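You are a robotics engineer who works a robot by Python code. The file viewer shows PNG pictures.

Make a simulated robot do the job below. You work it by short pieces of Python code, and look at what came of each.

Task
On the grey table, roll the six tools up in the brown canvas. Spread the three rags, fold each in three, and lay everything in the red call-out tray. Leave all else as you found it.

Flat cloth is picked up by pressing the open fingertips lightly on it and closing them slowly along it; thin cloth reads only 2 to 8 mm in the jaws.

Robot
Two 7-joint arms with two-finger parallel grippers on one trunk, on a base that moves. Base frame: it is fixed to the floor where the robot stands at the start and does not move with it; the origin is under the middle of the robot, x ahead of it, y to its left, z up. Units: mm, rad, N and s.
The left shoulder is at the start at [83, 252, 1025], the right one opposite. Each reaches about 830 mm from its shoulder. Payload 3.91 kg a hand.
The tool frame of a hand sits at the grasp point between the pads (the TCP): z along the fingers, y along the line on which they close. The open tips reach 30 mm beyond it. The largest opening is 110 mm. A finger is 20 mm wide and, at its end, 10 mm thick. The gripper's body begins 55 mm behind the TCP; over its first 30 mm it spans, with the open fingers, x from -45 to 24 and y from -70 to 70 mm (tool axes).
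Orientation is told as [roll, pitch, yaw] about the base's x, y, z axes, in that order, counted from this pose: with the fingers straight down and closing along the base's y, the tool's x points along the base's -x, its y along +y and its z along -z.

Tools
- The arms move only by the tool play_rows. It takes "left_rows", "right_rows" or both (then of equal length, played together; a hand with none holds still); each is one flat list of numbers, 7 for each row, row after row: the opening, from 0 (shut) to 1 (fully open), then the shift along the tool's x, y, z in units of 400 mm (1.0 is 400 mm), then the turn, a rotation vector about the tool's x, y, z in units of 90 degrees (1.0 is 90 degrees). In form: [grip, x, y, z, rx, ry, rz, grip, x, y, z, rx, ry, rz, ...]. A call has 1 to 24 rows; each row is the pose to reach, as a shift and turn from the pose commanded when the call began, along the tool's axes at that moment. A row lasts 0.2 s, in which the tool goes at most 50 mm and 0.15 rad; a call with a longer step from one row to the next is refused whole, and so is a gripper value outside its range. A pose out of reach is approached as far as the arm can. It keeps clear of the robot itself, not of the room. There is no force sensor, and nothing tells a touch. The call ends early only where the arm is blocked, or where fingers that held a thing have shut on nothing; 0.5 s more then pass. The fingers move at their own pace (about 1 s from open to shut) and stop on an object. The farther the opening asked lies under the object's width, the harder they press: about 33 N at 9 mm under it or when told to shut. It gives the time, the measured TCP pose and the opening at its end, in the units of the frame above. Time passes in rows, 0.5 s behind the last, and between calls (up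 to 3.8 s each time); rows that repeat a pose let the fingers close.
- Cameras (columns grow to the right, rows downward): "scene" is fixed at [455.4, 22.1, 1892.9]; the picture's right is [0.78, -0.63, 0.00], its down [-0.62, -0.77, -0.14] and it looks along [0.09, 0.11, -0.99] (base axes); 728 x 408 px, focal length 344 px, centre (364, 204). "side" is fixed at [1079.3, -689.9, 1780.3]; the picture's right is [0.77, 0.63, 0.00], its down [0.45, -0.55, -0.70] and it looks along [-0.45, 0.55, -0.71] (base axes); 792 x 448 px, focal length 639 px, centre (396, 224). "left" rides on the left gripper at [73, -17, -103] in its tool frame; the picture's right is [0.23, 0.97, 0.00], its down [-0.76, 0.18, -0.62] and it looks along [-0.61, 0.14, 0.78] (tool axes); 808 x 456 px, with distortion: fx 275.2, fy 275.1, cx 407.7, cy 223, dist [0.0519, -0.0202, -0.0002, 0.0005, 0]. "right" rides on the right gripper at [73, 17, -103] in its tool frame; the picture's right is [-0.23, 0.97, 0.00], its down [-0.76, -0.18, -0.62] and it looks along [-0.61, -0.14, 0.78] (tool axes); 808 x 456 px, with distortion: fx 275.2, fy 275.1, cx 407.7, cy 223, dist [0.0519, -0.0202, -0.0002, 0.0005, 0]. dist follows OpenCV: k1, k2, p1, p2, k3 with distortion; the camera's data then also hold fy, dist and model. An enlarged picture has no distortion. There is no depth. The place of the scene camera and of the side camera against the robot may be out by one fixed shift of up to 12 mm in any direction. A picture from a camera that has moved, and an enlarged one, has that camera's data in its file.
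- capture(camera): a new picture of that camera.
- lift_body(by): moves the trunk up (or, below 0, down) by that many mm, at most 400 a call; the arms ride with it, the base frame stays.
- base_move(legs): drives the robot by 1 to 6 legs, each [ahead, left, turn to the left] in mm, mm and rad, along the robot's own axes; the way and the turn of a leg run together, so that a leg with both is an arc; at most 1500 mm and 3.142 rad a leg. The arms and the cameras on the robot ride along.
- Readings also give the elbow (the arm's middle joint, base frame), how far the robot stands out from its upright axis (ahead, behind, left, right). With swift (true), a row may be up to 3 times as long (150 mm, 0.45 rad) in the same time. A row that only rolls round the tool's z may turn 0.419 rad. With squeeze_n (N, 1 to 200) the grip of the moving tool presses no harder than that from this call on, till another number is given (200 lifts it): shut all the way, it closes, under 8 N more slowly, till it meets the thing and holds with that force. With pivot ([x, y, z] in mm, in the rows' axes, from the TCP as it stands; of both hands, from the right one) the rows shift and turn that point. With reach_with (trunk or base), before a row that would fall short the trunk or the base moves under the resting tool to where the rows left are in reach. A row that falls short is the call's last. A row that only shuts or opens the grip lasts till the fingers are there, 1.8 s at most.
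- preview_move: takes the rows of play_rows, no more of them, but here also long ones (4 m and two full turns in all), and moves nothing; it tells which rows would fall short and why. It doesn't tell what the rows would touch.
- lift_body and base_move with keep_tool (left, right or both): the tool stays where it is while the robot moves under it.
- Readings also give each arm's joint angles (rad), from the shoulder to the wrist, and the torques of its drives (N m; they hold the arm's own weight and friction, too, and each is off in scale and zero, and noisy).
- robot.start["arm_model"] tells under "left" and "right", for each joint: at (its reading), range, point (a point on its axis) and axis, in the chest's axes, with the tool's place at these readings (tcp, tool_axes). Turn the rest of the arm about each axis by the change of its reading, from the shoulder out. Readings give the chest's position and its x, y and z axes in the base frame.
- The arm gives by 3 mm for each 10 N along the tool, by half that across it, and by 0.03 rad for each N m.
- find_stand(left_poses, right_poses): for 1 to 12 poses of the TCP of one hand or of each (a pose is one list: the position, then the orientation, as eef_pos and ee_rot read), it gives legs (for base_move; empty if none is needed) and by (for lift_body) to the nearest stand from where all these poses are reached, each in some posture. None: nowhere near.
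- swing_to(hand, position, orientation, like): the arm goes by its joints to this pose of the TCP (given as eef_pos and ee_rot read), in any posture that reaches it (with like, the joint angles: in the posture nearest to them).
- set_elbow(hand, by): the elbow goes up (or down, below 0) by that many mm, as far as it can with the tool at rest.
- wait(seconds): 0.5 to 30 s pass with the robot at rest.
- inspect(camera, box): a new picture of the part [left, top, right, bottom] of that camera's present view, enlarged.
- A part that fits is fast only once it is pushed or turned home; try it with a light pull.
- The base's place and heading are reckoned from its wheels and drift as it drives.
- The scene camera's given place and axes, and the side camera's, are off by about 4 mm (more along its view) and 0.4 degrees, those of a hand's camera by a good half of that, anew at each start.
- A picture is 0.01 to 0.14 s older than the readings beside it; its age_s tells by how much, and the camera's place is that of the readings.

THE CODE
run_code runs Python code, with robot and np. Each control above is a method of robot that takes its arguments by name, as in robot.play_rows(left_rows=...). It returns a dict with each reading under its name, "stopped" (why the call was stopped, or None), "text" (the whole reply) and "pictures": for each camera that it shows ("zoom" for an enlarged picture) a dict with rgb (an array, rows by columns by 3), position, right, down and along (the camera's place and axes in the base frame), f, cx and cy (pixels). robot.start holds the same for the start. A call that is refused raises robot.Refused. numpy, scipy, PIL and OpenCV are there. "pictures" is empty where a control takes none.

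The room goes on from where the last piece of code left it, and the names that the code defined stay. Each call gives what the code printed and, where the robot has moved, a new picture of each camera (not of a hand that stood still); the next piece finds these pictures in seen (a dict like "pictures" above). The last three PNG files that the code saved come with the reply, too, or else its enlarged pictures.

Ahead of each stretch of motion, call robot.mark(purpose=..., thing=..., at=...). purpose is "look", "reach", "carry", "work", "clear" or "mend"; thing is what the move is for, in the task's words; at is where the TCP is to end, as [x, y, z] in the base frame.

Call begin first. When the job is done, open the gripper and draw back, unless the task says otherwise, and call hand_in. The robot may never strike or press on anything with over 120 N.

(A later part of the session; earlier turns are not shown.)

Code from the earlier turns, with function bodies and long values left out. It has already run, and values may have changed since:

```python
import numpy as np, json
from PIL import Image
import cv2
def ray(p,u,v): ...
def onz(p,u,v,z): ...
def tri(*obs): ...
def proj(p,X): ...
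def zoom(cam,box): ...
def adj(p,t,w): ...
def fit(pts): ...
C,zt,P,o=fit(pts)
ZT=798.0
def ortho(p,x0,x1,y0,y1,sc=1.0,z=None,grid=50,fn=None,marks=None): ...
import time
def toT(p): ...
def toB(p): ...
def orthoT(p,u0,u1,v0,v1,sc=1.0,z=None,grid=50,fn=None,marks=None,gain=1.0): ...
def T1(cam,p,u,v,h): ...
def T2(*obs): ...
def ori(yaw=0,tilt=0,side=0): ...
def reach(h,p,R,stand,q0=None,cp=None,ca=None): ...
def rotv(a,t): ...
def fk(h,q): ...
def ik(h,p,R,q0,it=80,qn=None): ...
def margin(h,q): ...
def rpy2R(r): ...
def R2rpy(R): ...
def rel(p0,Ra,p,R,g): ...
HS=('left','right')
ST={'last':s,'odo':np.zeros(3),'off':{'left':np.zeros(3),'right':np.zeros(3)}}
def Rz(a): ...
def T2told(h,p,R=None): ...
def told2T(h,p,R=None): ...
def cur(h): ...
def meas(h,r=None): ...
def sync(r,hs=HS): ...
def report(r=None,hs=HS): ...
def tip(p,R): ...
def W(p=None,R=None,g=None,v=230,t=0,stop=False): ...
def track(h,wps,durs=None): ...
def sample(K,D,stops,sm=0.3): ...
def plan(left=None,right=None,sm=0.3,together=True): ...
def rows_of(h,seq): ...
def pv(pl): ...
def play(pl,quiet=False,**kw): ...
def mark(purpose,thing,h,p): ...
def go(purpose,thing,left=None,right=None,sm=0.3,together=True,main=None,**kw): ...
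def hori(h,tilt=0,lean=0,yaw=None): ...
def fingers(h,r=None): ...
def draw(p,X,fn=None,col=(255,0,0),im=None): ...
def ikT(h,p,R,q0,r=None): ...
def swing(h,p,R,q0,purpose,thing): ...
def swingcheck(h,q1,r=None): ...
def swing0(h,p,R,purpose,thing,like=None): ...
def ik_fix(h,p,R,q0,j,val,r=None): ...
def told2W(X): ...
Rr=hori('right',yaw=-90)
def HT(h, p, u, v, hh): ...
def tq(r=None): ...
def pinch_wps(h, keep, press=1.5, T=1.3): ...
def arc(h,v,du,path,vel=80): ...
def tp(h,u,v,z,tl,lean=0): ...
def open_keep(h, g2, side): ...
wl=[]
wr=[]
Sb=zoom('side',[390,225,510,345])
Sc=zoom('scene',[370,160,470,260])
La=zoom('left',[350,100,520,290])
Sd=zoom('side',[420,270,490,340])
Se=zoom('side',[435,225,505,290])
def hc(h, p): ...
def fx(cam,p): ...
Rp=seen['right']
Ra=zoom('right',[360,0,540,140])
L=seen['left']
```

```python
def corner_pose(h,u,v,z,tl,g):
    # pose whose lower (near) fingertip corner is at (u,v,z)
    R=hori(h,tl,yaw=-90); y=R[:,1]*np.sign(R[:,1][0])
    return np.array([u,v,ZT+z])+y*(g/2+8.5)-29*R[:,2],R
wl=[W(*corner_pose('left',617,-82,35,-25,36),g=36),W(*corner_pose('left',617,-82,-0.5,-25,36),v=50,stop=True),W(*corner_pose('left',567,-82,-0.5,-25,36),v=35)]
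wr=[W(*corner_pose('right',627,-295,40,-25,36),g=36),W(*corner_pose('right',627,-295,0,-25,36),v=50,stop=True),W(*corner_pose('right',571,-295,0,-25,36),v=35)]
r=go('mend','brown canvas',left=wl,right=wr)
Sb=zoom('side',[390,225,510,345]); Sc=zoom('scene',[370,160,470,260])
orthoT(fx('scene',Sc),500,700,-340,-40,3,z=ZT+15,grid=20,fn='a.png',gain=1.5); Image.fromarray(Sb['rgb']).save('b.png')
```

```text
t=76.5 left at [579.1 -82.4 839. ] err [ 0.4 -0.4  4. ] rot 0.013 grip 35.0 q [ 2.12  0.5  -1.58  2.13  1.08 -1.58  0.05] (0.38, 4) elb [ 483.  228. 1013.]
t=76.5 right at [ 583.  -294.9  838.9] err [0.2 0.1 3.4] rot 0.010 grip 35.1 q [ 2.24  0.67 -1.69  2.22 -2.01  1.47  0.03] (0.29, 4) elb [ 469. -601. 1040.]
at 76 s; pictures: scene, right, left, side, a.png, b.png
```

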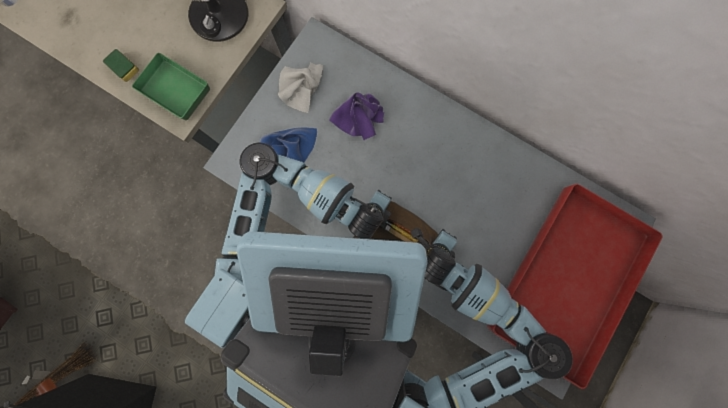

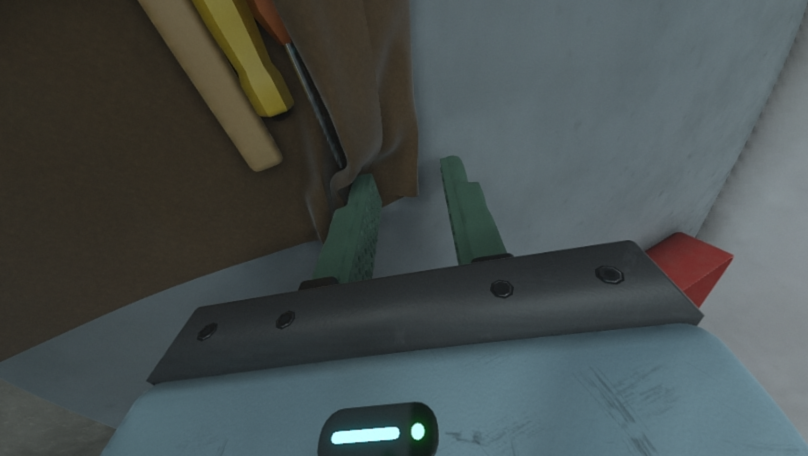

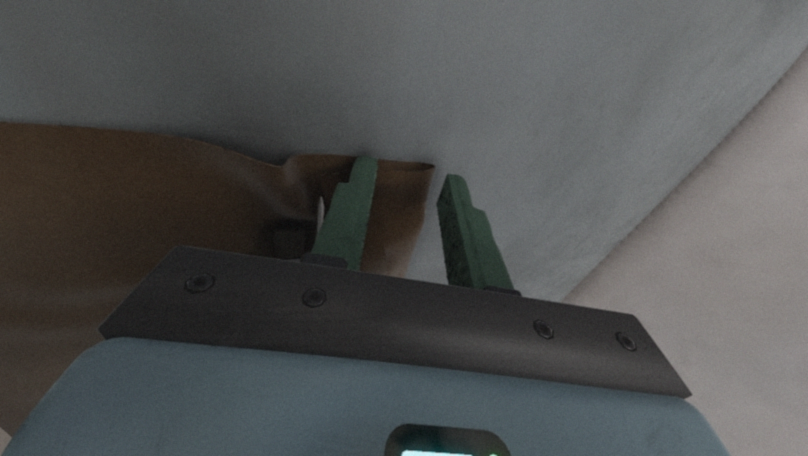

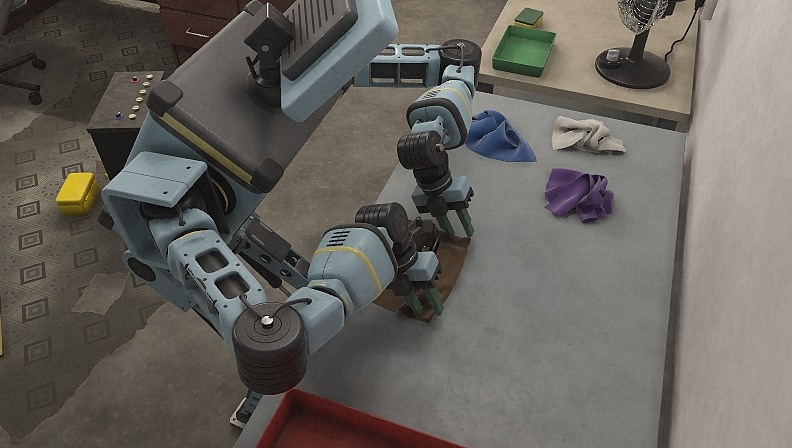

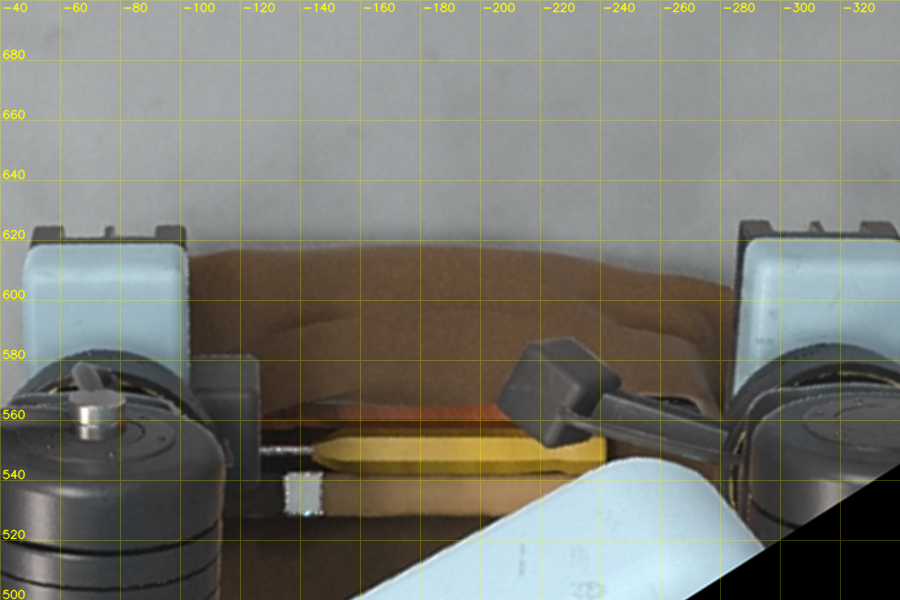

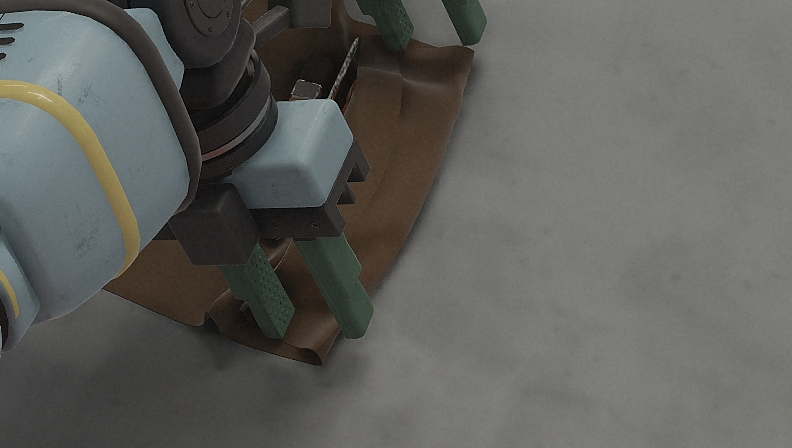

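```python
pL=cur('left')[0];pR=cur('right')[0]
wl=[W(pL+[50,0,1],v=50,stop=True),W(pL+[45,5,45],v=150),W([560,0,930],hori('left',0,yaw=-60))]
wr=[W(pR+[54,0,1],v=50,stop=True),W(pR+[48,0,45],v=150),W(tip([585,-262,ZT+55],Rr),Rr,g=28)]
r=go('mend','brown canvas',left=wl,right=wr)
Sb=zoom('side',[390,225,510,345]); Sc=zoom('scene',[370,160,470,260])
orthoT(fx('scene',Sc),500,700,-340,-40,3,z=ZT+15,grid=20,fn='a.png',gain=1.5); Image.fromarray(Sb['rgb']).save('b.png')
```

```text
t=79.8 left at [560.2  -0.  930.9] err [ 0.2 -0.   0.9] rot 0.008 grip 35.5 q [ 2.24  0.69 -1.36  1.97  1.72 -1.77  0.25] (0.23, 6) elb [ 451.  282. 1053.]
t=79.8 right at [ 584.4 -262.8  882.9] err [-0.6 -0.8 -0.1] rot 0.004 grip 27.9 q [ 2.3   0.52 -1.58  1.87 -1.45  1.59 -0.22] (0.42, 6) elb [ 491. -557. 1063.]
at 80 s; pictures: scene, right, left, side, a.png, b.png
```

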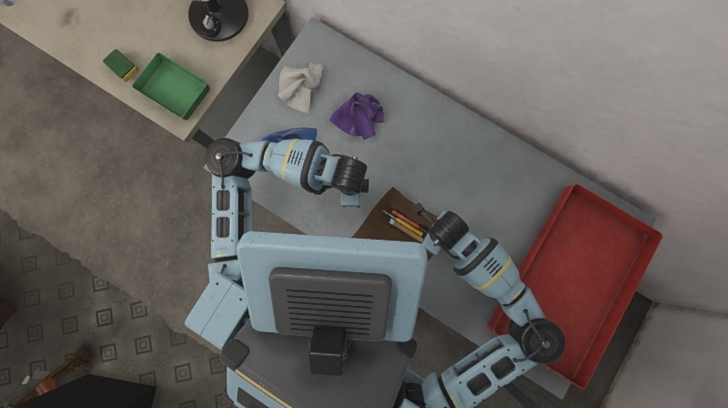

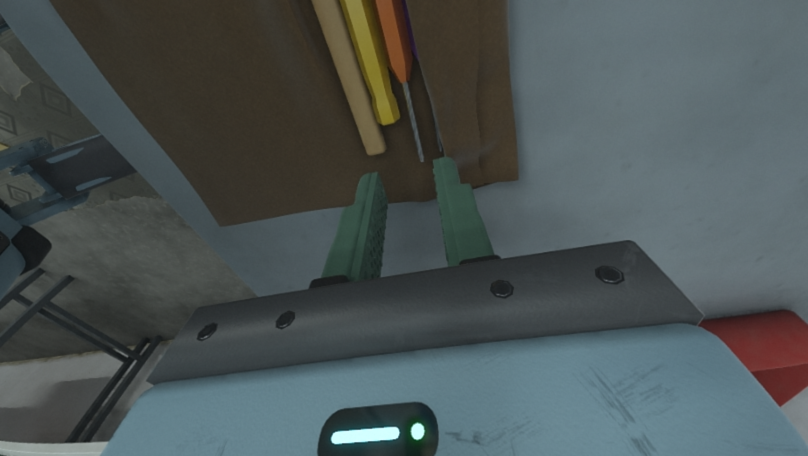

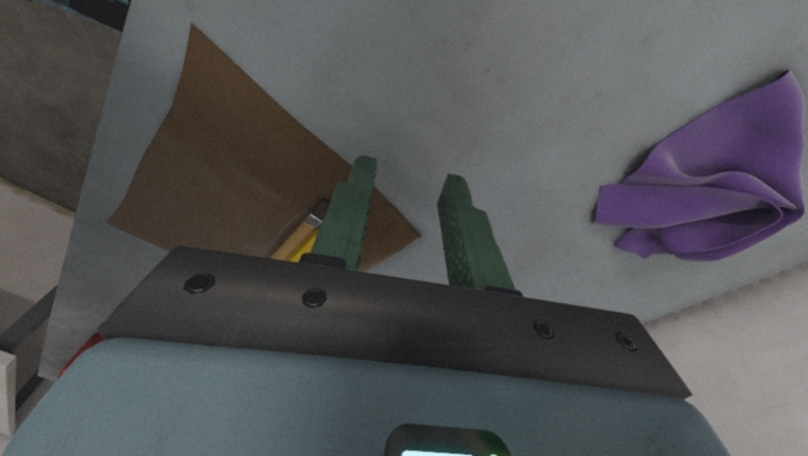

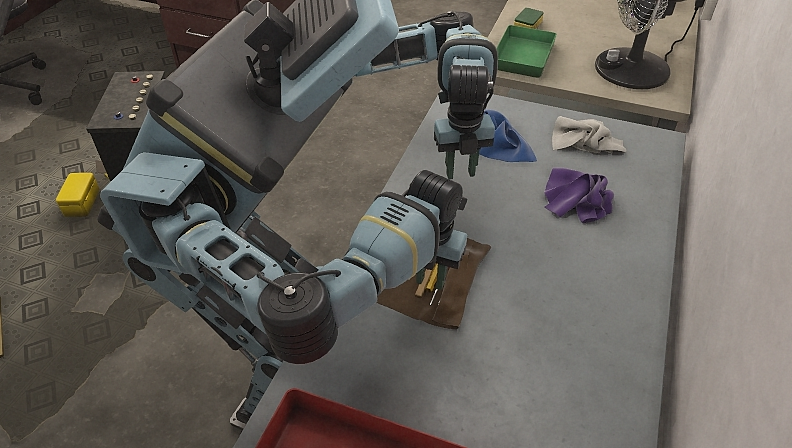

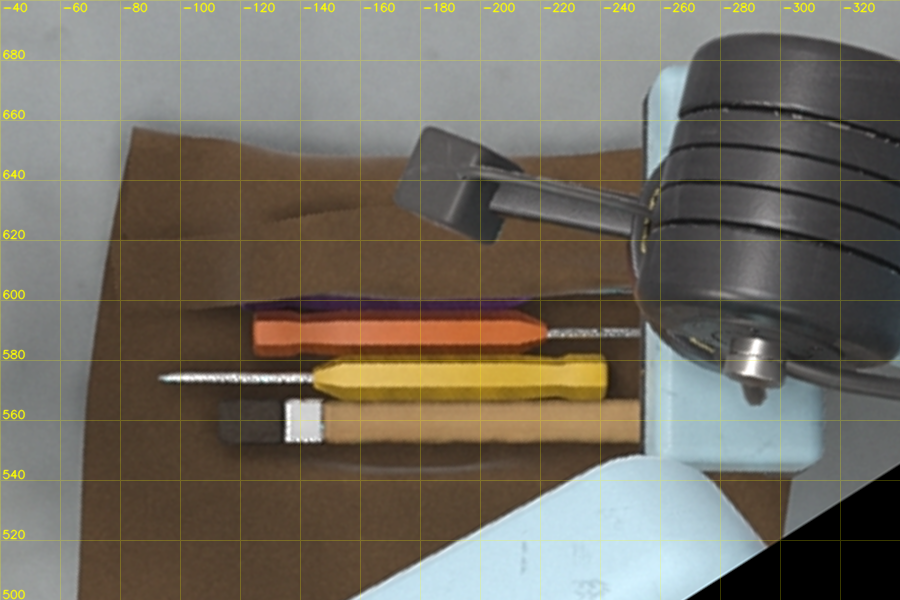

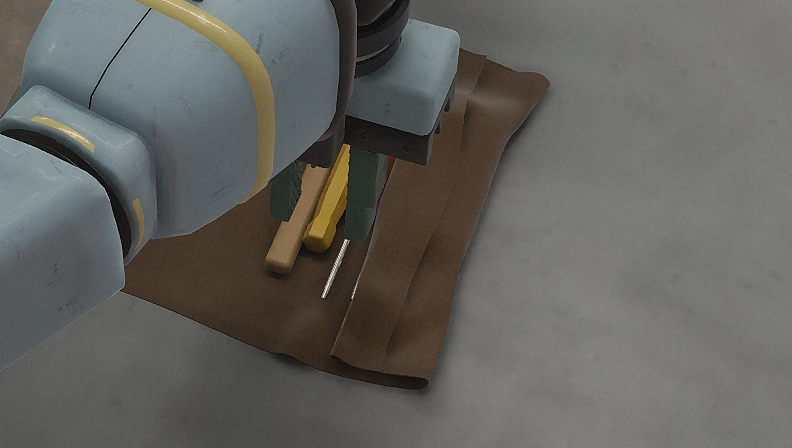

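```python
def gp(h,uc,v,zc,tl,lean,d=18):
    # gripper on the roll's centre (uc,v,zc); the fingertips reach d beyond the centre
    R=hori(h,tl,lean,yaw=-90); return np.array([uc,v,ZT+zc])+(d/np.cos(np.radians(lean))-30)*R[:,2],R
def back(pR,dist): return pR[0]-dist*pR[1][:,2],pR[1]
import itertools
for sep,lean in itertools.product((30,40,50,65),(15,25)):
    vl,vr=-182+sep/2,-182-sep/2
    A=gp('left',595,vl,34,-60,lean); B=gp('right',595,vr,26,15,lean)
    pl=plan(left=[W(*back(A,50),g=44),W(*A),W(t=.4),W(t=.4)],right=[W([600,-380,930],g=70),W(t=.2),W(*back(B,70)),W(*B)])
    t1=pv(pl)
    A=gp('right',595,vr,34,-60,lean); B=gp('left',595,vl,26,15,lean)
    pl=plan(right=[W(*back(A,30),g=44),W(*A),W(t=.4),W(t=.4)],left=[W([600,0,930],g=70),W(t=.2),W(*back(B,70)),W(*B)])
    print(sep,lean,'| L holds:',t1[:230],'\n      | R holds:',pv(pl)[:230])
```

```text
30 15 | L holds: every row is in reach 
      | R holds: every row is in reach
30 25 | L holds: every row is in reach 
      | R holds: right hand would fall short: row 9, 10, 11, 12, 13, 14, 15, 16, 17, 18 (row 9: joint 5 at its end (1 is at the shoulder); short by 3.0 mm and 0.035 rad; another posture of the arm reaches the last pose; with reach_with the robot l
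40 15 | L holds: every row is in reach 
      | R holds: every row is in reach
40 25 | L holds: every row is in reach 
      | R holds: right hand would fall short: row 9, 10, 11, 12, 13, 14, 15, 16, 17, 18 (row 9: joint 5 at its end (1 is at the shoulder); short by 3.0 mm and 0.035 rad; another posture of the arm reaches the last pose; with reach_with the robot l
50 15 | L holds: every row is in reach 
      | R holds: every row is in reach
50 25 | L holds: every row is in reach 
      | R holds: right hand would fall short: row 9, 10, 11, 12, 13, 14, 15, 16, 17, 18 (row 9: joint 5 at its end (1 is at the shoulder); short by 3.0 mm and 0.035 rad; another posture of the arm reaches the last pose; with reach_with the robot l
65 15 | L holds: every row is in reach 
      | R holds: every row is in reach
65 25 | L holds: every row is in reach 
      | R holds: right hand would fall short: row 9, 10, 11, 12, 13, 14, 15, 16, 17, 18 (row 9: joint 5 at its end (1 is at the shoulder); short by 3.0 mm and 0.035 rad; another posture of the arm reaches the last pose; with reach_with the robot l
at 80 s; pictures: scene, side
```

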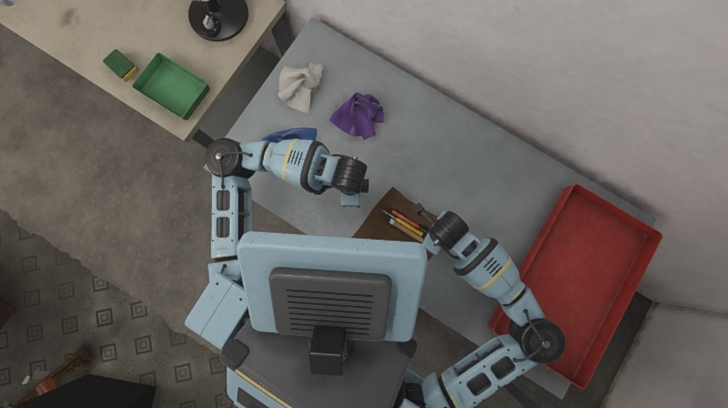

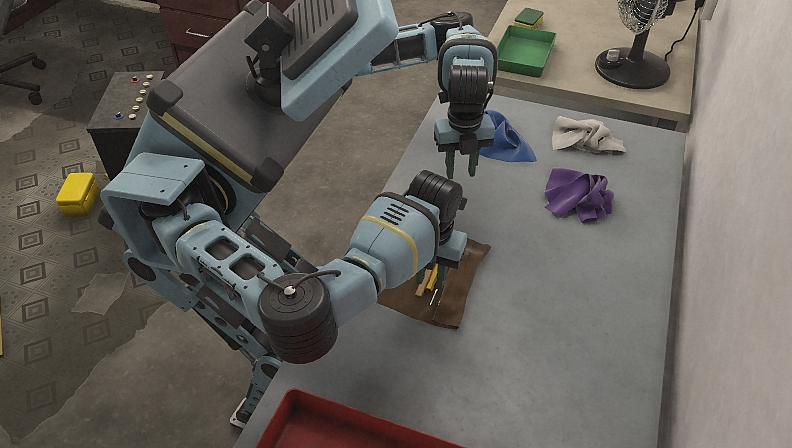

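```python
class Sim2:
    def __init__(s,path,rods,mu_cc=.8,mu_cr=.3,mu_rr=.25,mu_t=.5,mu_p=1.2,c=17):
        path=np.array(path,float);L=np.r_[0,np.cumsum(np.linalg.norm(np.diff(path,axis=0),axis=1))]
        s.ds=3e-3; t=np.arange(0,L[-1],3.0); X=np.stack([np.interp(t,L,path[:,i]) for i in(0,1)],1); s.N=N=len(X)
        s.x=np.vstack([X,[r[:2] for r in rods]])*1e-3; n=len(s.x); s.v=np.zeros((n,2))
        s.r=np.r_[np.full(N,1.6e-3),[r[2]*1e-3 for r in rods]]; s.m=np.r_[np.full(N,2e-3),[r[3]*1e-3 for r in rods]]
        s.w=np.r_[np.full(N,.26e-3),s.m[N:]]*9.81; s.B=.87*(c*1e-3)**3/s.ds**3
        I=np.arange(n)>=N; s.mu=np.where(I[:,None]&I[None],mu_rr,np.where(I[:,None]|I[None],mu_cr,mu_cc))
        s.ok=np.triu(np.ones((n,n),bool),3)|np.triu(I[:,None]|I[None],1); s.ts=np.zeros((n,n)); s.tt=np.zeros(n); s.tf={}; s.mu_t=mu_t; s.mu_p=mu_p; s.H={}; s.F={}
    def run(s,T,hands,fmax=10,dt=1.5e-4):
        # hands: name -> f(a) giving (tip u, tip z, tilt deg, opening), a in 0..1
        n=len(s.x);N=s.N;K=8e3;ns=int(T/dt)
        for h in list(s.H):
            if h not in hands: del s.H[h]
        for k in range(ns):
            x=s.x;v=s.v
            if k%40==0:
                d=np.linalg.norm(x[:,None]-x[None],axis=2); near=s.ok&(d<s.r[:,None]+s.r[None]+2e-3); s.ts[~near]=0; i,j=np.nonzero(near); rr=s.r[i]+s.r[j]; mu=s.mu[i,j]
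            f=np.zeros((n,2)); f[:,1]=-s.w; f[:N]-=.012*v[:N]; f[N:]-=.05*v[N:]
            e=x[1:N]-x[:N-1]; l=np.hypot(e[:,0],e[:,1]); e/=l[:,None]; dv=v[1:N]-v[:N-1]
            g=(2e4*(l-s.ds)+1.0*(dv*e).sum(1))[:,None]*e; f[:N-1]+=g; f[1:N]-=g
            b=s.B*(x[:N-2]-2*x[1:N-1]+x[2:N]); f[:N-2]-=b; f[1:N-1]+=2*b; f[2:N]-=b
            d=x[i]-x[j]; l=np.hypot(d[:,0],d[:,1]); d/=l[:,None]; dv=v[i]-v[j]; pen=rr-l
            fn=np.maximum(K*pen-1.0*(dv*d).sum(1),0)*(pen>0); tv=np.stack([-d[:,1],d[:,0]],1); vt=(dv*tv).sum(1)
            ft=np.clip(s.ts[i,j]+3e3*vt*dt,-mu*fn,mu*fn); s.ts[i,j]=ft; g=fn[:,None]*d-np.clip(ft+.5*vt,-mu*fn,mu*fn)[:,None]*tv
            for a in(0,1): f[:,a]+=np.bincount(i,g[:,a],n)-np.bincount(j,g[:,a],n)
            pen=s.r-x[:,1]; fn=np.maximum(K*pen-1.5*v[:,1],0)*(pen>0); s.tt=np.clip(s.tt+3e3*v[:,0]*dt,-s.mu_t*fn,s.mu_t*fn); f[:,1]+=fn; f[:,0]-=np.clip(s.tt+v[:,0],-s.mu_t*fn,s.mu_t*fn)
            for h,fun in hands.items():
                u,z,tl,gc=fun((k+1)/ns); tl=np.radians(tl); old=s.H.get(h); ga=gc if old is None else old[3]; Fp=s.F.get(h,0)
                if gc>ga: ga=min(gc,ga+150*dt)
                else: ga=max(gc,ga-np.clip((fmax-Fp)/fmax,-1,1)*100*dt)
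                new=(u,z,tl,ga); old=old or new; s.H[h]=new; up=np.array([np.sin(tl),np.cos(tl)]); cl=np.array([up[1],-up[0]]); Fs=0
                for sg in(-1,1):
                    o=(np.array([u,z])+sg*cl*(ga/2+5))*1e-3; oo=(np.array(old[:2])+sg*np.array([np.cos(old[2]),-np.sin(old[2])])*(old[3]/2+5))*1e-3
                    q=x-o; a=q@cl; bb=q@up; d=(a-np.clip(a,-3e-3,3e-3))[:,None]*cl+(bb-np.clip(bb,2e-3,.08))[:,None]*up; l=np.hypot(d[:,0],d[:,1])+1e-9; pen=s.r+2e-3-l
                    if pen.max()<=0: s.tf[h,sg]=np.zeros(n); continue
                    d/=l[:,None]; om=(tl-old[2])/dt; dv=v-((o-oo)/dt+om*np.stack([q[:,1],-q[:,0]],1)); fn=np.maximum(K*pen-1.0*(dv*d).sum(1),0)*(pen>0); tv=np.stack([-d[:,1],d[:,0]],1); vt=(dv*tv).sum(1)
                    ft=np.clip(s.tf.get((h,sg),0)+3e3*vt*dt,-s.mu_p*fn,s.mu_p*fn); s.tf[h,sg]=ft; g=fn[:,None]*d-ft[:,None]*tv; f+=g; Fs+=-sg*(g@cl).sum()/2
                s.F[h]=Fp+(Fs-Fp)*.02
            v+=f/s.m[:,None]*dt; x+=v*dt
    def turns(s):
        c=s.x[s.N:].mean(0); a=np.unwrap(np.arctan2(*(s.x[:s.N]-c).T[::-1])); return round(abs(a[-1]-a[0])/2/np.pi,2)
    def pic(s,txt=''):
        c=s.x[s.N:,0].mean()*1e3; im=np.full((200,330,3),255,np.uint8); P_=lambda p:(int((p[0]-c)*2+165),int(190-p[1]*2))
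        cv2.line(im,(0,190),(330,190),(120,120,120),1)
        for p,r in zip(s.x[s.N:]*1e3,s.r[s.N:]*1e3): cv2.circle(im,P_(p),int(r*2),(230,120,0),-1)
        cv2.polylines(im,[np.array([P_(p) for p in s.x[:s.N]*1e3])],False,(90,50,10),2); cv2.circle(im,P_(s.x[0]*1e3),4,(255,0,0),-1)
        for h,(u,z,tl,g) in s.H.items():
            up=np.array([np.sin(tl),np.cos(tl)]); cl=np.array([up[1],-up[0]])
            for sg in(-1,1): cv2.polylines(im,[np.array([P_(np.array([u,z])+sg*cl*a+up*b) for a,b in((g/2,0),(g/2+10,0),(g/2+10,80),(g/2,80))])],True,(0,140,0) if h=='L' else (0,0,220),1)
        cv2.putText(im,f"{txt} u={c:.0f} t={s.turns()} "+' '.join(f'{v[3]:.0f}' for v in s.H.values()),(3,12),0,.4,(0,0,0),1); return im
def sheet(ims,fn,nc=4):
    ims=ims+[np.full_like(ims[0],255)]*(-len(ims)%nc); Image.fromarray(np.vstack([np.hstack(ims[i:i+nc]) for i in range(0,len(ims),nc)])).save(fn)
def lin(a,b): 
    a=np.array(a,float);b=np.array(b,float); return lambda t:a+(b-a)*min(1,t*1.15)
rods0=[(560,9.2,6,15),(574,10.8,7.6,25),(590,10.8,7.6,25),(606,10.8,7.6,25),(622,10.8,7.6,25),(638,9.2,6,20)]
path0=[(574,20.5),(625,20.5),(643,17),(648,9),(643,1.6),(405,1.6)]
t0=time.time(); S2=Sim2(path0,rods0); S2.run(.3,{}); ims=[S2.pic('start')]
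S2.run(1.3,{'L':lin((599,5,0,104),(629,5,0,44))}); ims.append(S2.pic('squeeze')); print(time.time()-t0); sheet(ims,'a.png')
```

```text
1.722118616104126
at 80 s; pictures: a.png
```

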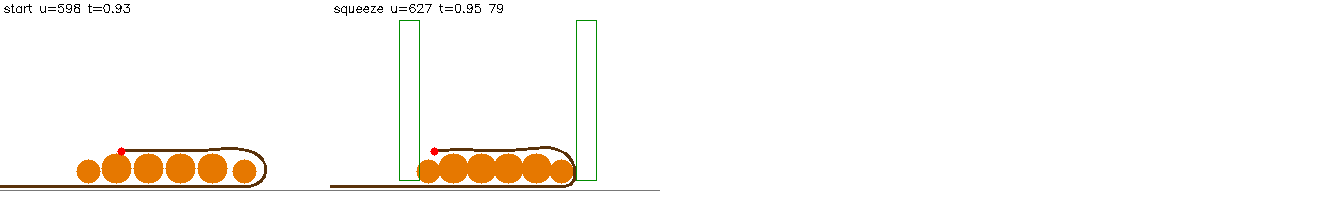

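```python
import copy
def piv(u0,u1,z0,z1,t0,t1,g0,g1):
    # leading (near) finger's inner tip corner goes from (u0,z0) to (u1,z1)
    def f(a):
        a=min(1,a*1.15); tl=t0+(t1-t0)*a; g=g0+(g1-g0)*a; t=np.radians(tl); z=z0+(z1-z0)*a+max(0,-np.sin(t))*9
        return u0+(u1-u0)*a+np.cos(t)*g/2, z-np.sin(t)*g/2, tl, g
    return f
def hold(S,h): 
    u,z,t,g=S.H[h]; return (u,z,np.degrees(t),g)
def strokes(S,ims,first,n=4,G=44,t0=15,t1=-60,fm=4):
    A,B='L','R'; S.run(2.0,{A:first},fm); ims.append(S.pic('s1')); pa=np.array(first(1))
    for k in range(n):
        c=S.x[S.N:].mean(0)*1e3; t=np.radians(t0); up=np.array([np.sin(t),np.cos(t)]); d=(c[1]-4.5-np.sin(t)*(34+10))/np.cos(t); tp_=c-d*up
        pb=np.array([*tp_,t0,68]); S.run(.5,{A:lambda a:pa,B:lin(pb+[*(50*up),0,0],pb)},fm)
        d2=(c[1]-4.5-np.sin(t)*(G/2+10))/np.cos(t); pb2=np.array([*(c-d2*up),t0,G]); S.run(.5,{A:lambda a:pa,B:lin(pb,pb2)},fm); ims.append(S.pic('grip'))
        ta=np.radians(pa[2]); ua=np.array([np.sin(ta),np.cos(ta)]); ca=np.array([ua[1],-ua[0]]); p1=pa+[*(ca*6),0,12]
        S.run(.2,{A:lin(pa,p1),B:lambda a:pb2},fm); S.run(.5,{A:lin(p1,p1+[*(ua*50),0,0]),B:lambda a:pb2},fm); S.run(.2,{B:lambda a:pb2},fm); ims.append(S.pic('rel'))
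        A,B=B,A; u0=pb2[0]-np.cos(t)*G/2; z0=pb2[1]+np.sin(t)*G/2
        f=piv(u0,u0,z0,4.5,t0,t1,G,G); S.run(1.3,{A:f},fm); pa=np.array(f(1)); ims.append(S.pic('s%d'%(k+2)))
    return pa,A
S2=Sim2(path0,rods0); S2.run(.3,{}); ims=[S2.pic('start')]
t0=time.time(); pa,A=strokes(S2,ims,piv(547,590,4.5,4.5,0,-60,106,44)); S2.run(.8,{}); ims.append(S2.pic('free')); print(time.time()-t0); sheet(ims,'a.png')
```

```text
22.252407550811768
at 80 s; pictures: a.png
```

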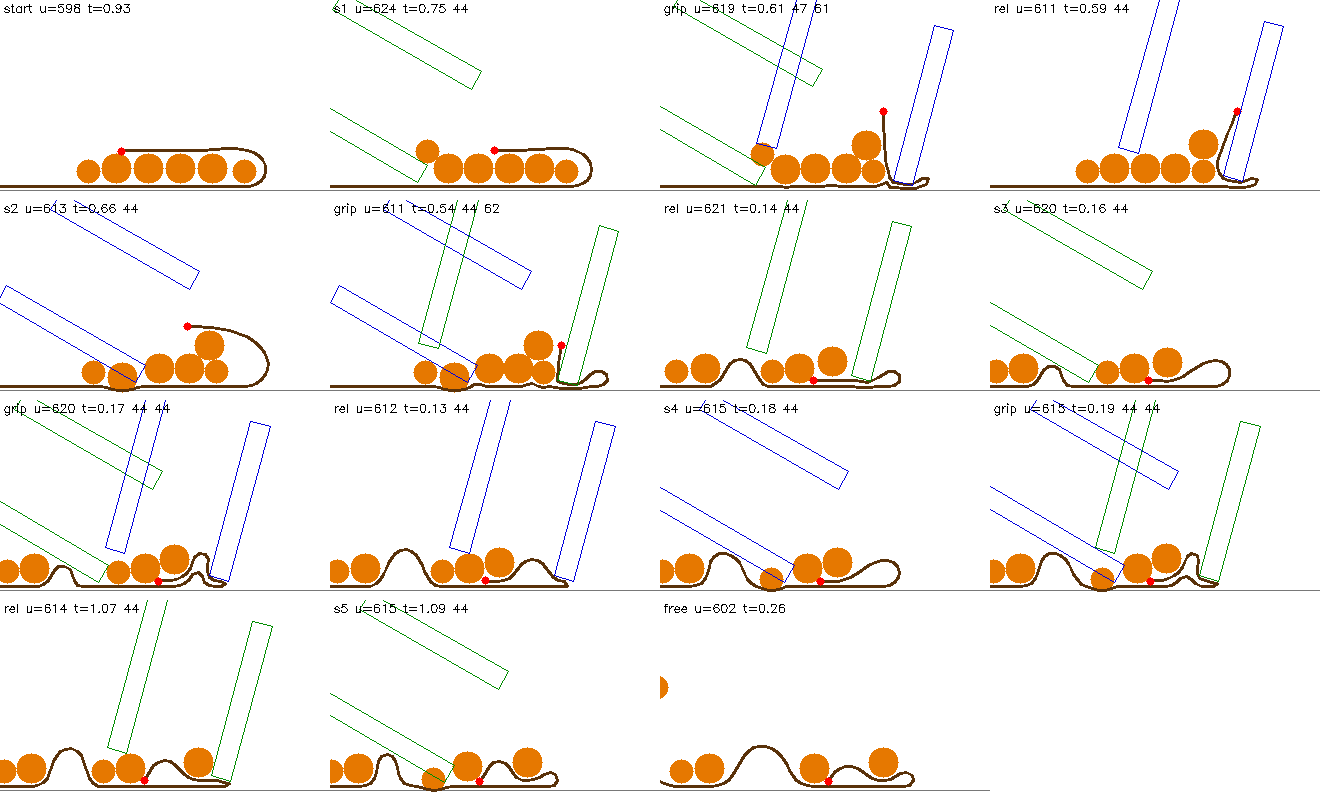

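```python
rods1=[(560,8.2,5,15),(574,10.8,7.6,25),(590,11.2,8.0,25),(606,10.5,7.3,25),(622,11.2,8.0,25),(638,8.2,5,20)]
S2=Sim2(path0,rods1,mu_rr=.05); S2.run(.3,{}); ims=[S2.pic('start')]
S2.run(1.5,{'L':lin((599,4.5,0,104),(629,4.5,0,44))},fmax=8); ims.append(S2.pic('squeeze')); S2.mu[S2.N:,S2.N:]=.25
pa,A=strokes(S2,ims,piv(607,607,4.5,4.5,0,-60,44,44),fm=6); S2.run(.8,{}); ims.append(S2.pic('free')); sheet(ims,'a.png')
```

```text
at 80 s; pictures: a.png
```

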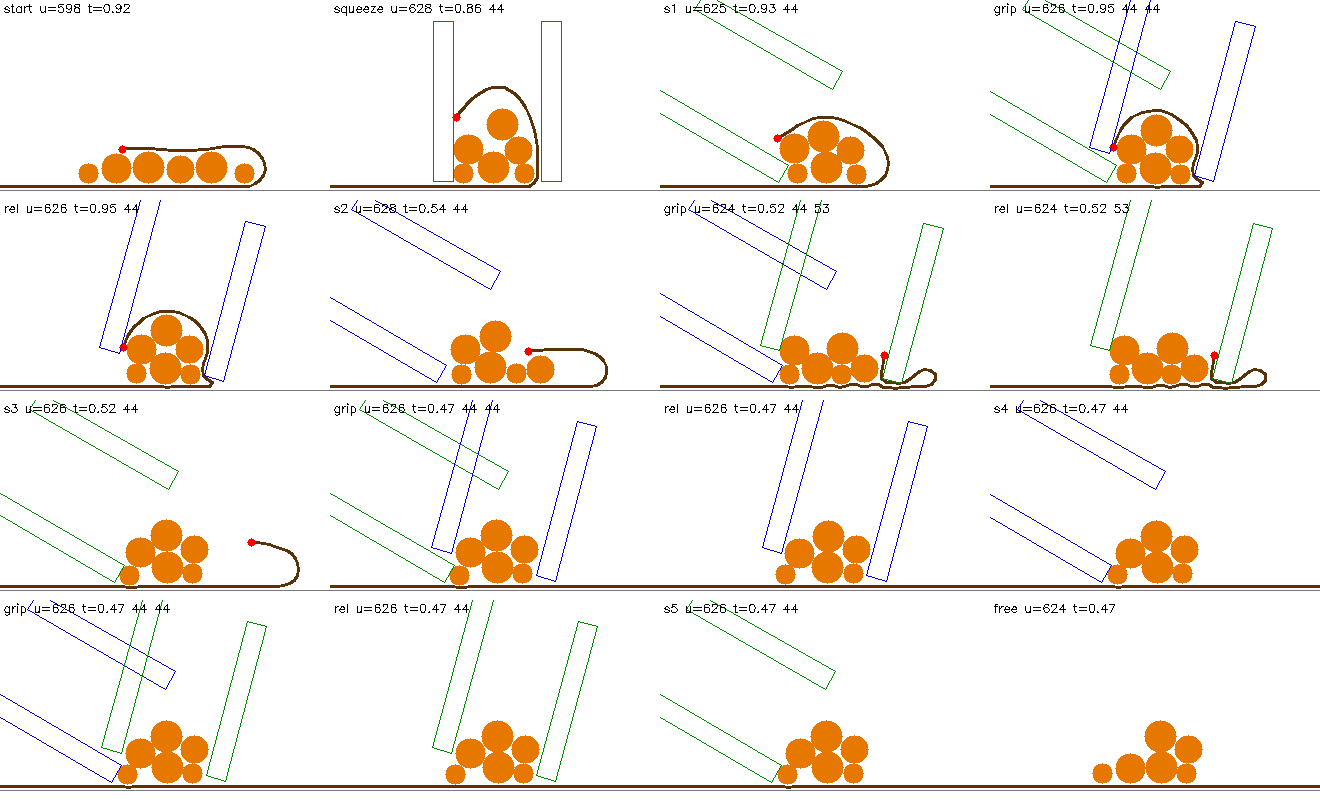

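```python
def runpin(S,T,idx,pts,hands={},fmax=6):
    pts=np.vstack([S.x[idx]*1e3,np.array(pts,float)]); L=np.r_[0,np.cumsum(np.linalg.norm(np.diff(pts,axis=0),axis=1)+1e-6)]
    m0,w0=S.m[idx],S.w[idx]; S.m[idx]=1e6; S.w[idx]=0; n=max(1,int(T/.03))
    for k in range(n):
        l=L[-1]*(k+1)/n; p=np.array([np.interp(l,L,pts[:,i]) for i in(0,1)])*1e-3; S.v[idx]=(p-S.x[idx])/.03
        S.run(.03,{h:(lambda a,f=f,k=k:f((k+a)/n)) for h,f in hands.items()},fmax)
    S.m[idx],S.w[idx]=m0,w0; S.v[idx]=0
def tailpath(uf,ue,ang=(175,150,120,90,60,40,25,15),Ltot=None):
    return [(uf+(uf-405-8)*np.cos(np.radians(a)),12+(uf-405-14)*np.sin(np.radians(a))) for a in ang]+[(ue,6)]
pathH=[(629,23.7),(603,23.7),(601,22),(603,20.5),(625,20.5),(643,17),(648,9),(643,1.6),(405,1.6)]
ims=[]
for name,pa,ue in (('open',path0,690),('open',path0,735),('hem',pathH,735)):
    S2=Sim2(pa,rods1,mu_rr=.2,mu_cr=.25); S2.run(.3,{}); n=S2.N-2
    uf=553 if ue<700 else 560
    P_=tailpath(uf,ue); runpin(S2,2.0,n,P_[:5]); ims.append(S2.pic(name)); runpin(S2,1.5,n,P_[5:]); ims.append(S2.pic('held'))
    S3=copy.deepcopy(S2); S3.run(1.,{}); ims.append(S3.pic('free'))
    c=S2.x[S2.N:,0]*1e3; uc=(c.min()+c.max())/2; S2.run(.5,{'R':lin((uc,45,0,106),(uc,5,0,106))}); S2.run(1.2,{'R':lin((uc,5,0,106),(uc,5,0,20))},8); S2.run(1.,{'R':lin((uc,5,0,20),(uc,70,0,20))},8); ims.append(S2.pic('lift'))
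sheet(ims,'a.png')
```

```text
at 80 s; pictures: a.png
```

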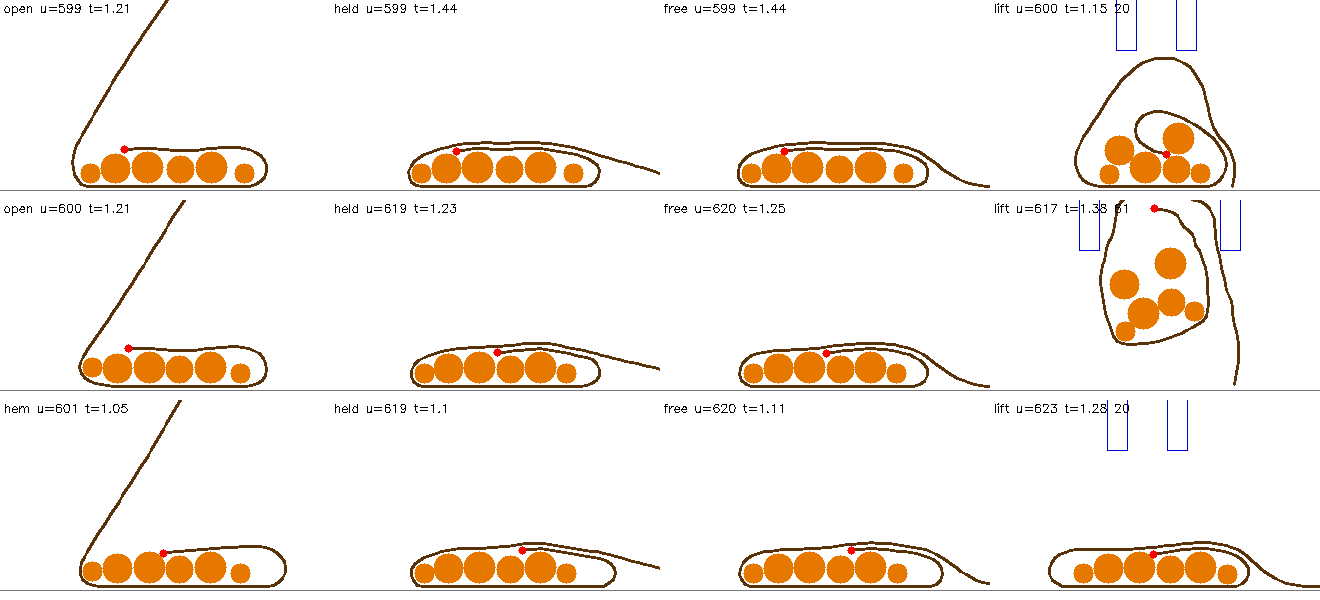

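```python
Rp=seen['right']; Ra=zoom('right',[290,0,530,220])
print('brush',HT('right',Rp,375,151,10.5),HT('right',Rp,326,2,10.5),HT('right',Rp,350,80,10.5))
print('yellow',HT('right',Rp,388,119,14),HT('right',Rp,356,2,15.5))
print('orange',HT('right',Rp,392,20,15.5),HT('right',Rp,422,161,8.5))
print('fold',HT('right',Rp,517,180,5),HT('right',Rp,508,20,8),'hem edge',HT('right',Rp,481,186,6),HT('right',Rp,478,100,12),'crease',HT('right',Rp,432,100,12),HT('right',Rp,411,20,18))
print('near corner',HT('right',Rp,218,226,1.5), HT('left',seen['left'],192,24,1.5),HT('left',seen['left'],108,221,1.5))
```

```text
brush [ 561.98 -262.29  808.5 ] [ 561.57 -182.81  808.5 ] [ 560.82 -217.86  808.5 ]
yellow [ 576.84 -242.77  812.  ] [ 576.8  -186.19  813.5 ]
orange [ 591.94 -196.65  813.5 ] [ 591.65 -277.63  806.5 ]
fold [ 657.77 -310.77  803.  ] [ 650.11 -210.77  806.  ] hem edge [ 631.22 -309.24  804.  ] [ 631.97 -244.99  810.  ] crease [ 605.23 -238.65  810.  ] [ 601.18 -198.67  816.  ]
near corner [ 408.28 -301.99  799.5 ] [412.17 -57.36 799.5 ] [ 404.25 -300.25  799.5 ]
at 80 s; pictures: 190_zoom.png
```

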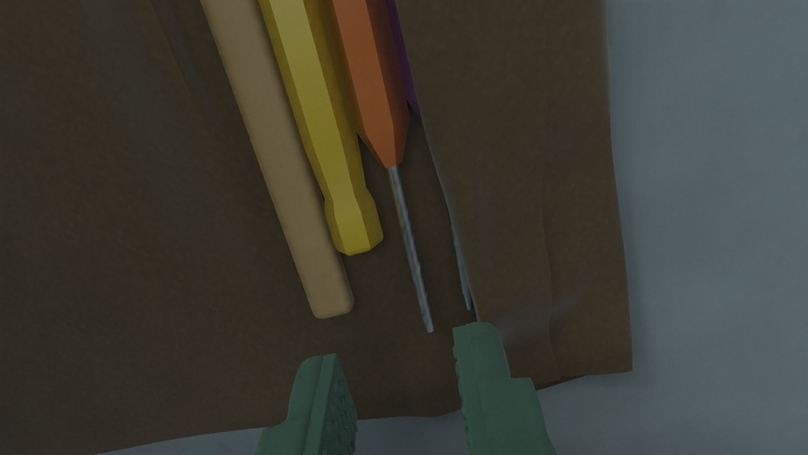

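```python
pb=tip([561.7,-257.5,ZT+4],Rr)
go('reach','brush',right=[W(pb+[0,0,28],g=26,v=120),W(pb,v=70,stop=True),W(g=0,t=0.3)],squeeze_n=25)
assert 9<ST['last']['right_gripper_width']<17
r=go('carry','brush',right=[W(pb+[-1,0,20],v=50),W(pb+[16.3,0,21],v=50),W(pb+[16.3,0,14.8],v=25)])
Rp=r['pictures']['right']; Ra=zoom('right',[290,0,530,220]); Sd=zoom('side',[395,250,475,325])
```

```text
t=82.1 right at [ 560.9 -258.2  831.8] err [-0.8 -0.7 -0.2] rot 0.005 grip 12.9 q [ 2.21  0.53 -1.63  1.96 -1.55  1.52 -0.13] (0.49, 6) elb [ 493. -560. 1036.]
t=83.8 right at [ 577.3 -258.   846.4] err [-0.7 -0.5 -0.4] rot 0.006 grip 12.9 q [ 2.23  0.51 -1.6   1.9  -1.52  1.55 -0.18] (0.46, 6) elb [ 494. -556. 1041.]
Traceback (most recent call last):
  File "code62", line 6, in <module>
    Rp=r['pictures']['right']; Ra=zoom('right',[290,0,530,220]); Sd=zoom('side',[395,250,475,325])
       ~~~~~~~~~~~~~^^^^^^^^^
KeyError: 'right'
at 84 s; pictures: scene, right, side
```

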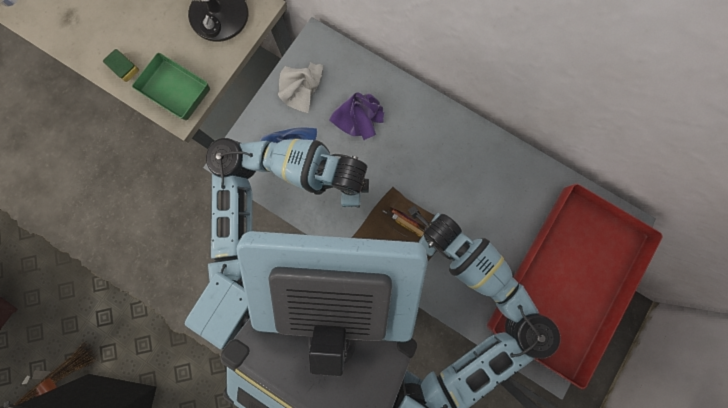

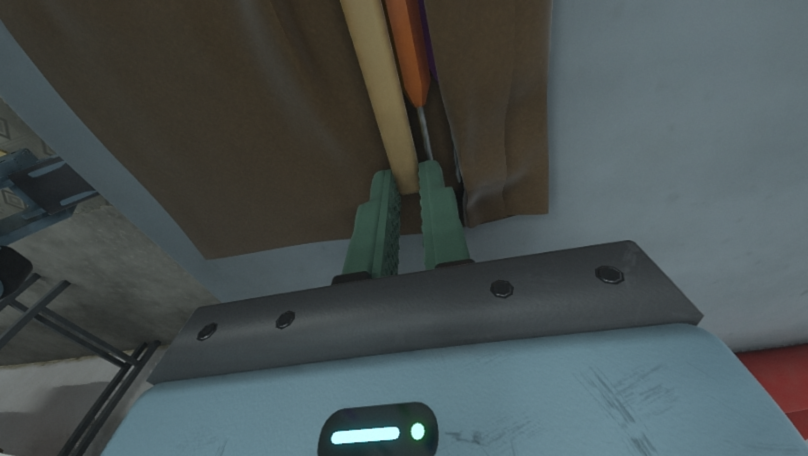

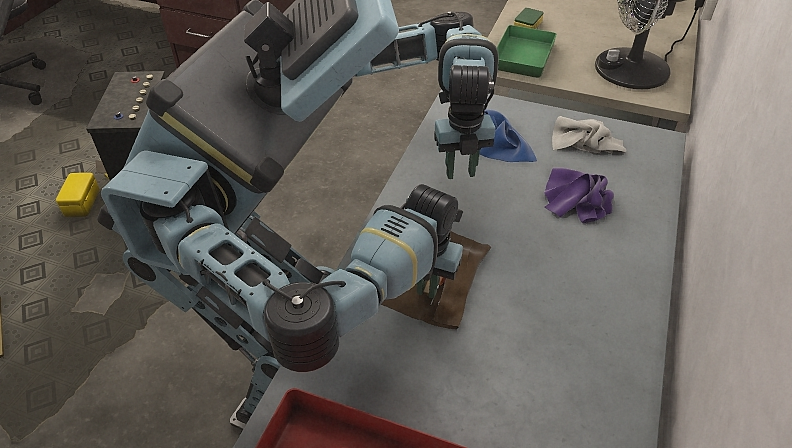

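```python
Sc=zoom('scene',[370,170,450,250]); orthoT(fx('scene',Sc),520,680,-300,-60,3.5,z=ZT+20,grid=20,fn='a.png',gain=1.5)
La=zoom('left',[230,150,450,290]); Image.fromarray(La['rgb']).save('b.png')
```

```text
at 84 s; pictures: a.png, b.png
```

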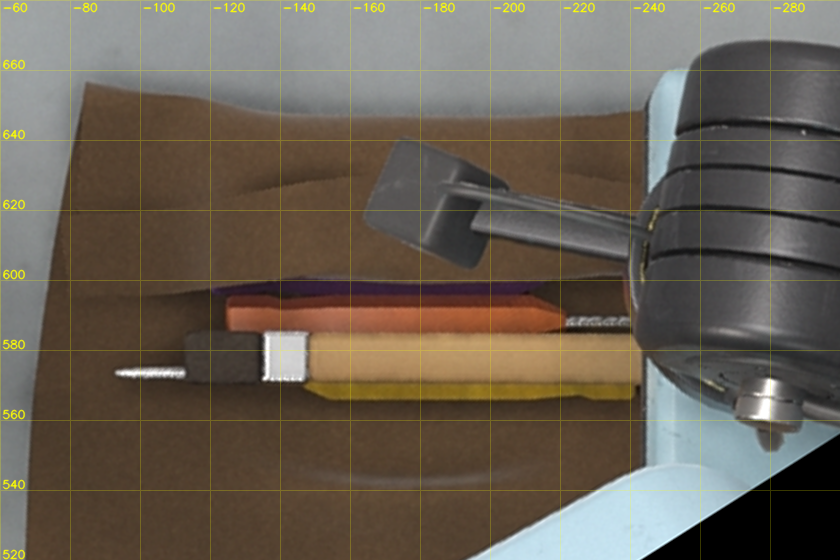

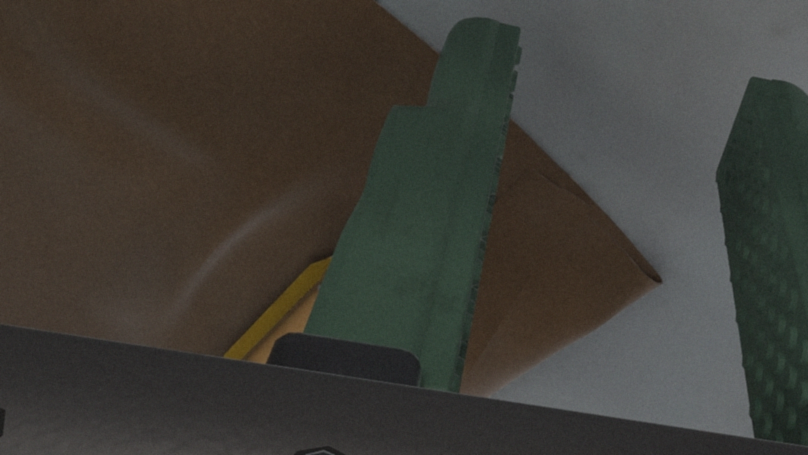

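```python
p=cur('right')[0]
def at(h,u,v,z,tl=0): R=hori(h,tl,yaw=-90); return tip([u,v,ZT+z],R),R
r=go('clear','brush',right=[W(p+[0,0,-0.5],g=24,t=0.5,stop=True),W(p+[3,-12,25],v=100),W(*at('right',639,-293,30,4.3),g=10)],
     left=[W(*at('left',610,-50,75,2),g=20,t=0.5,stop=True),W(*at('left',625,-80,50,4)),W(*at('left',629,-91,30,4.3),g=10)],main='right')
La=zoom('left',[270,60,540,260]); Ra=zoom('right',[290,20,560,260]); Sc=zoom('scene',[370,170,450,250]); orthoT(fx('scene',Sc),520,680,-300,-60,3.5,z=ZT+20,grid=20,fn='c.png',gain=1.5)
Image.fromarray(La['rgb']).save('a.png');Image.fromarray(Ra['rgb']).save('b.png')
```

```text
t=86.5 left at [631.3 -91.4 858.9] err [ 0.1 -0.4  1. ] rot 0.005 grip 9.1 q [ 2.12  0.35 -1.45  1.54  1.6  -1.7  -0.39] (0.31, 6) elb [ 500.  180. 1017.]
t=86.5 right at [ 640.7 -293.2  857.6] err [-0.5 -0.2 -0.3] rot 0.006 grip 10.3 q [ 2.24  0.52 -1.6   1.62 -1.44  1.61 -0.46] (0.4, 6) elb [ 494. -556. 1044.]
at 86 s; pictures: scene, right, left, side, c.png, a.png, b.png
```

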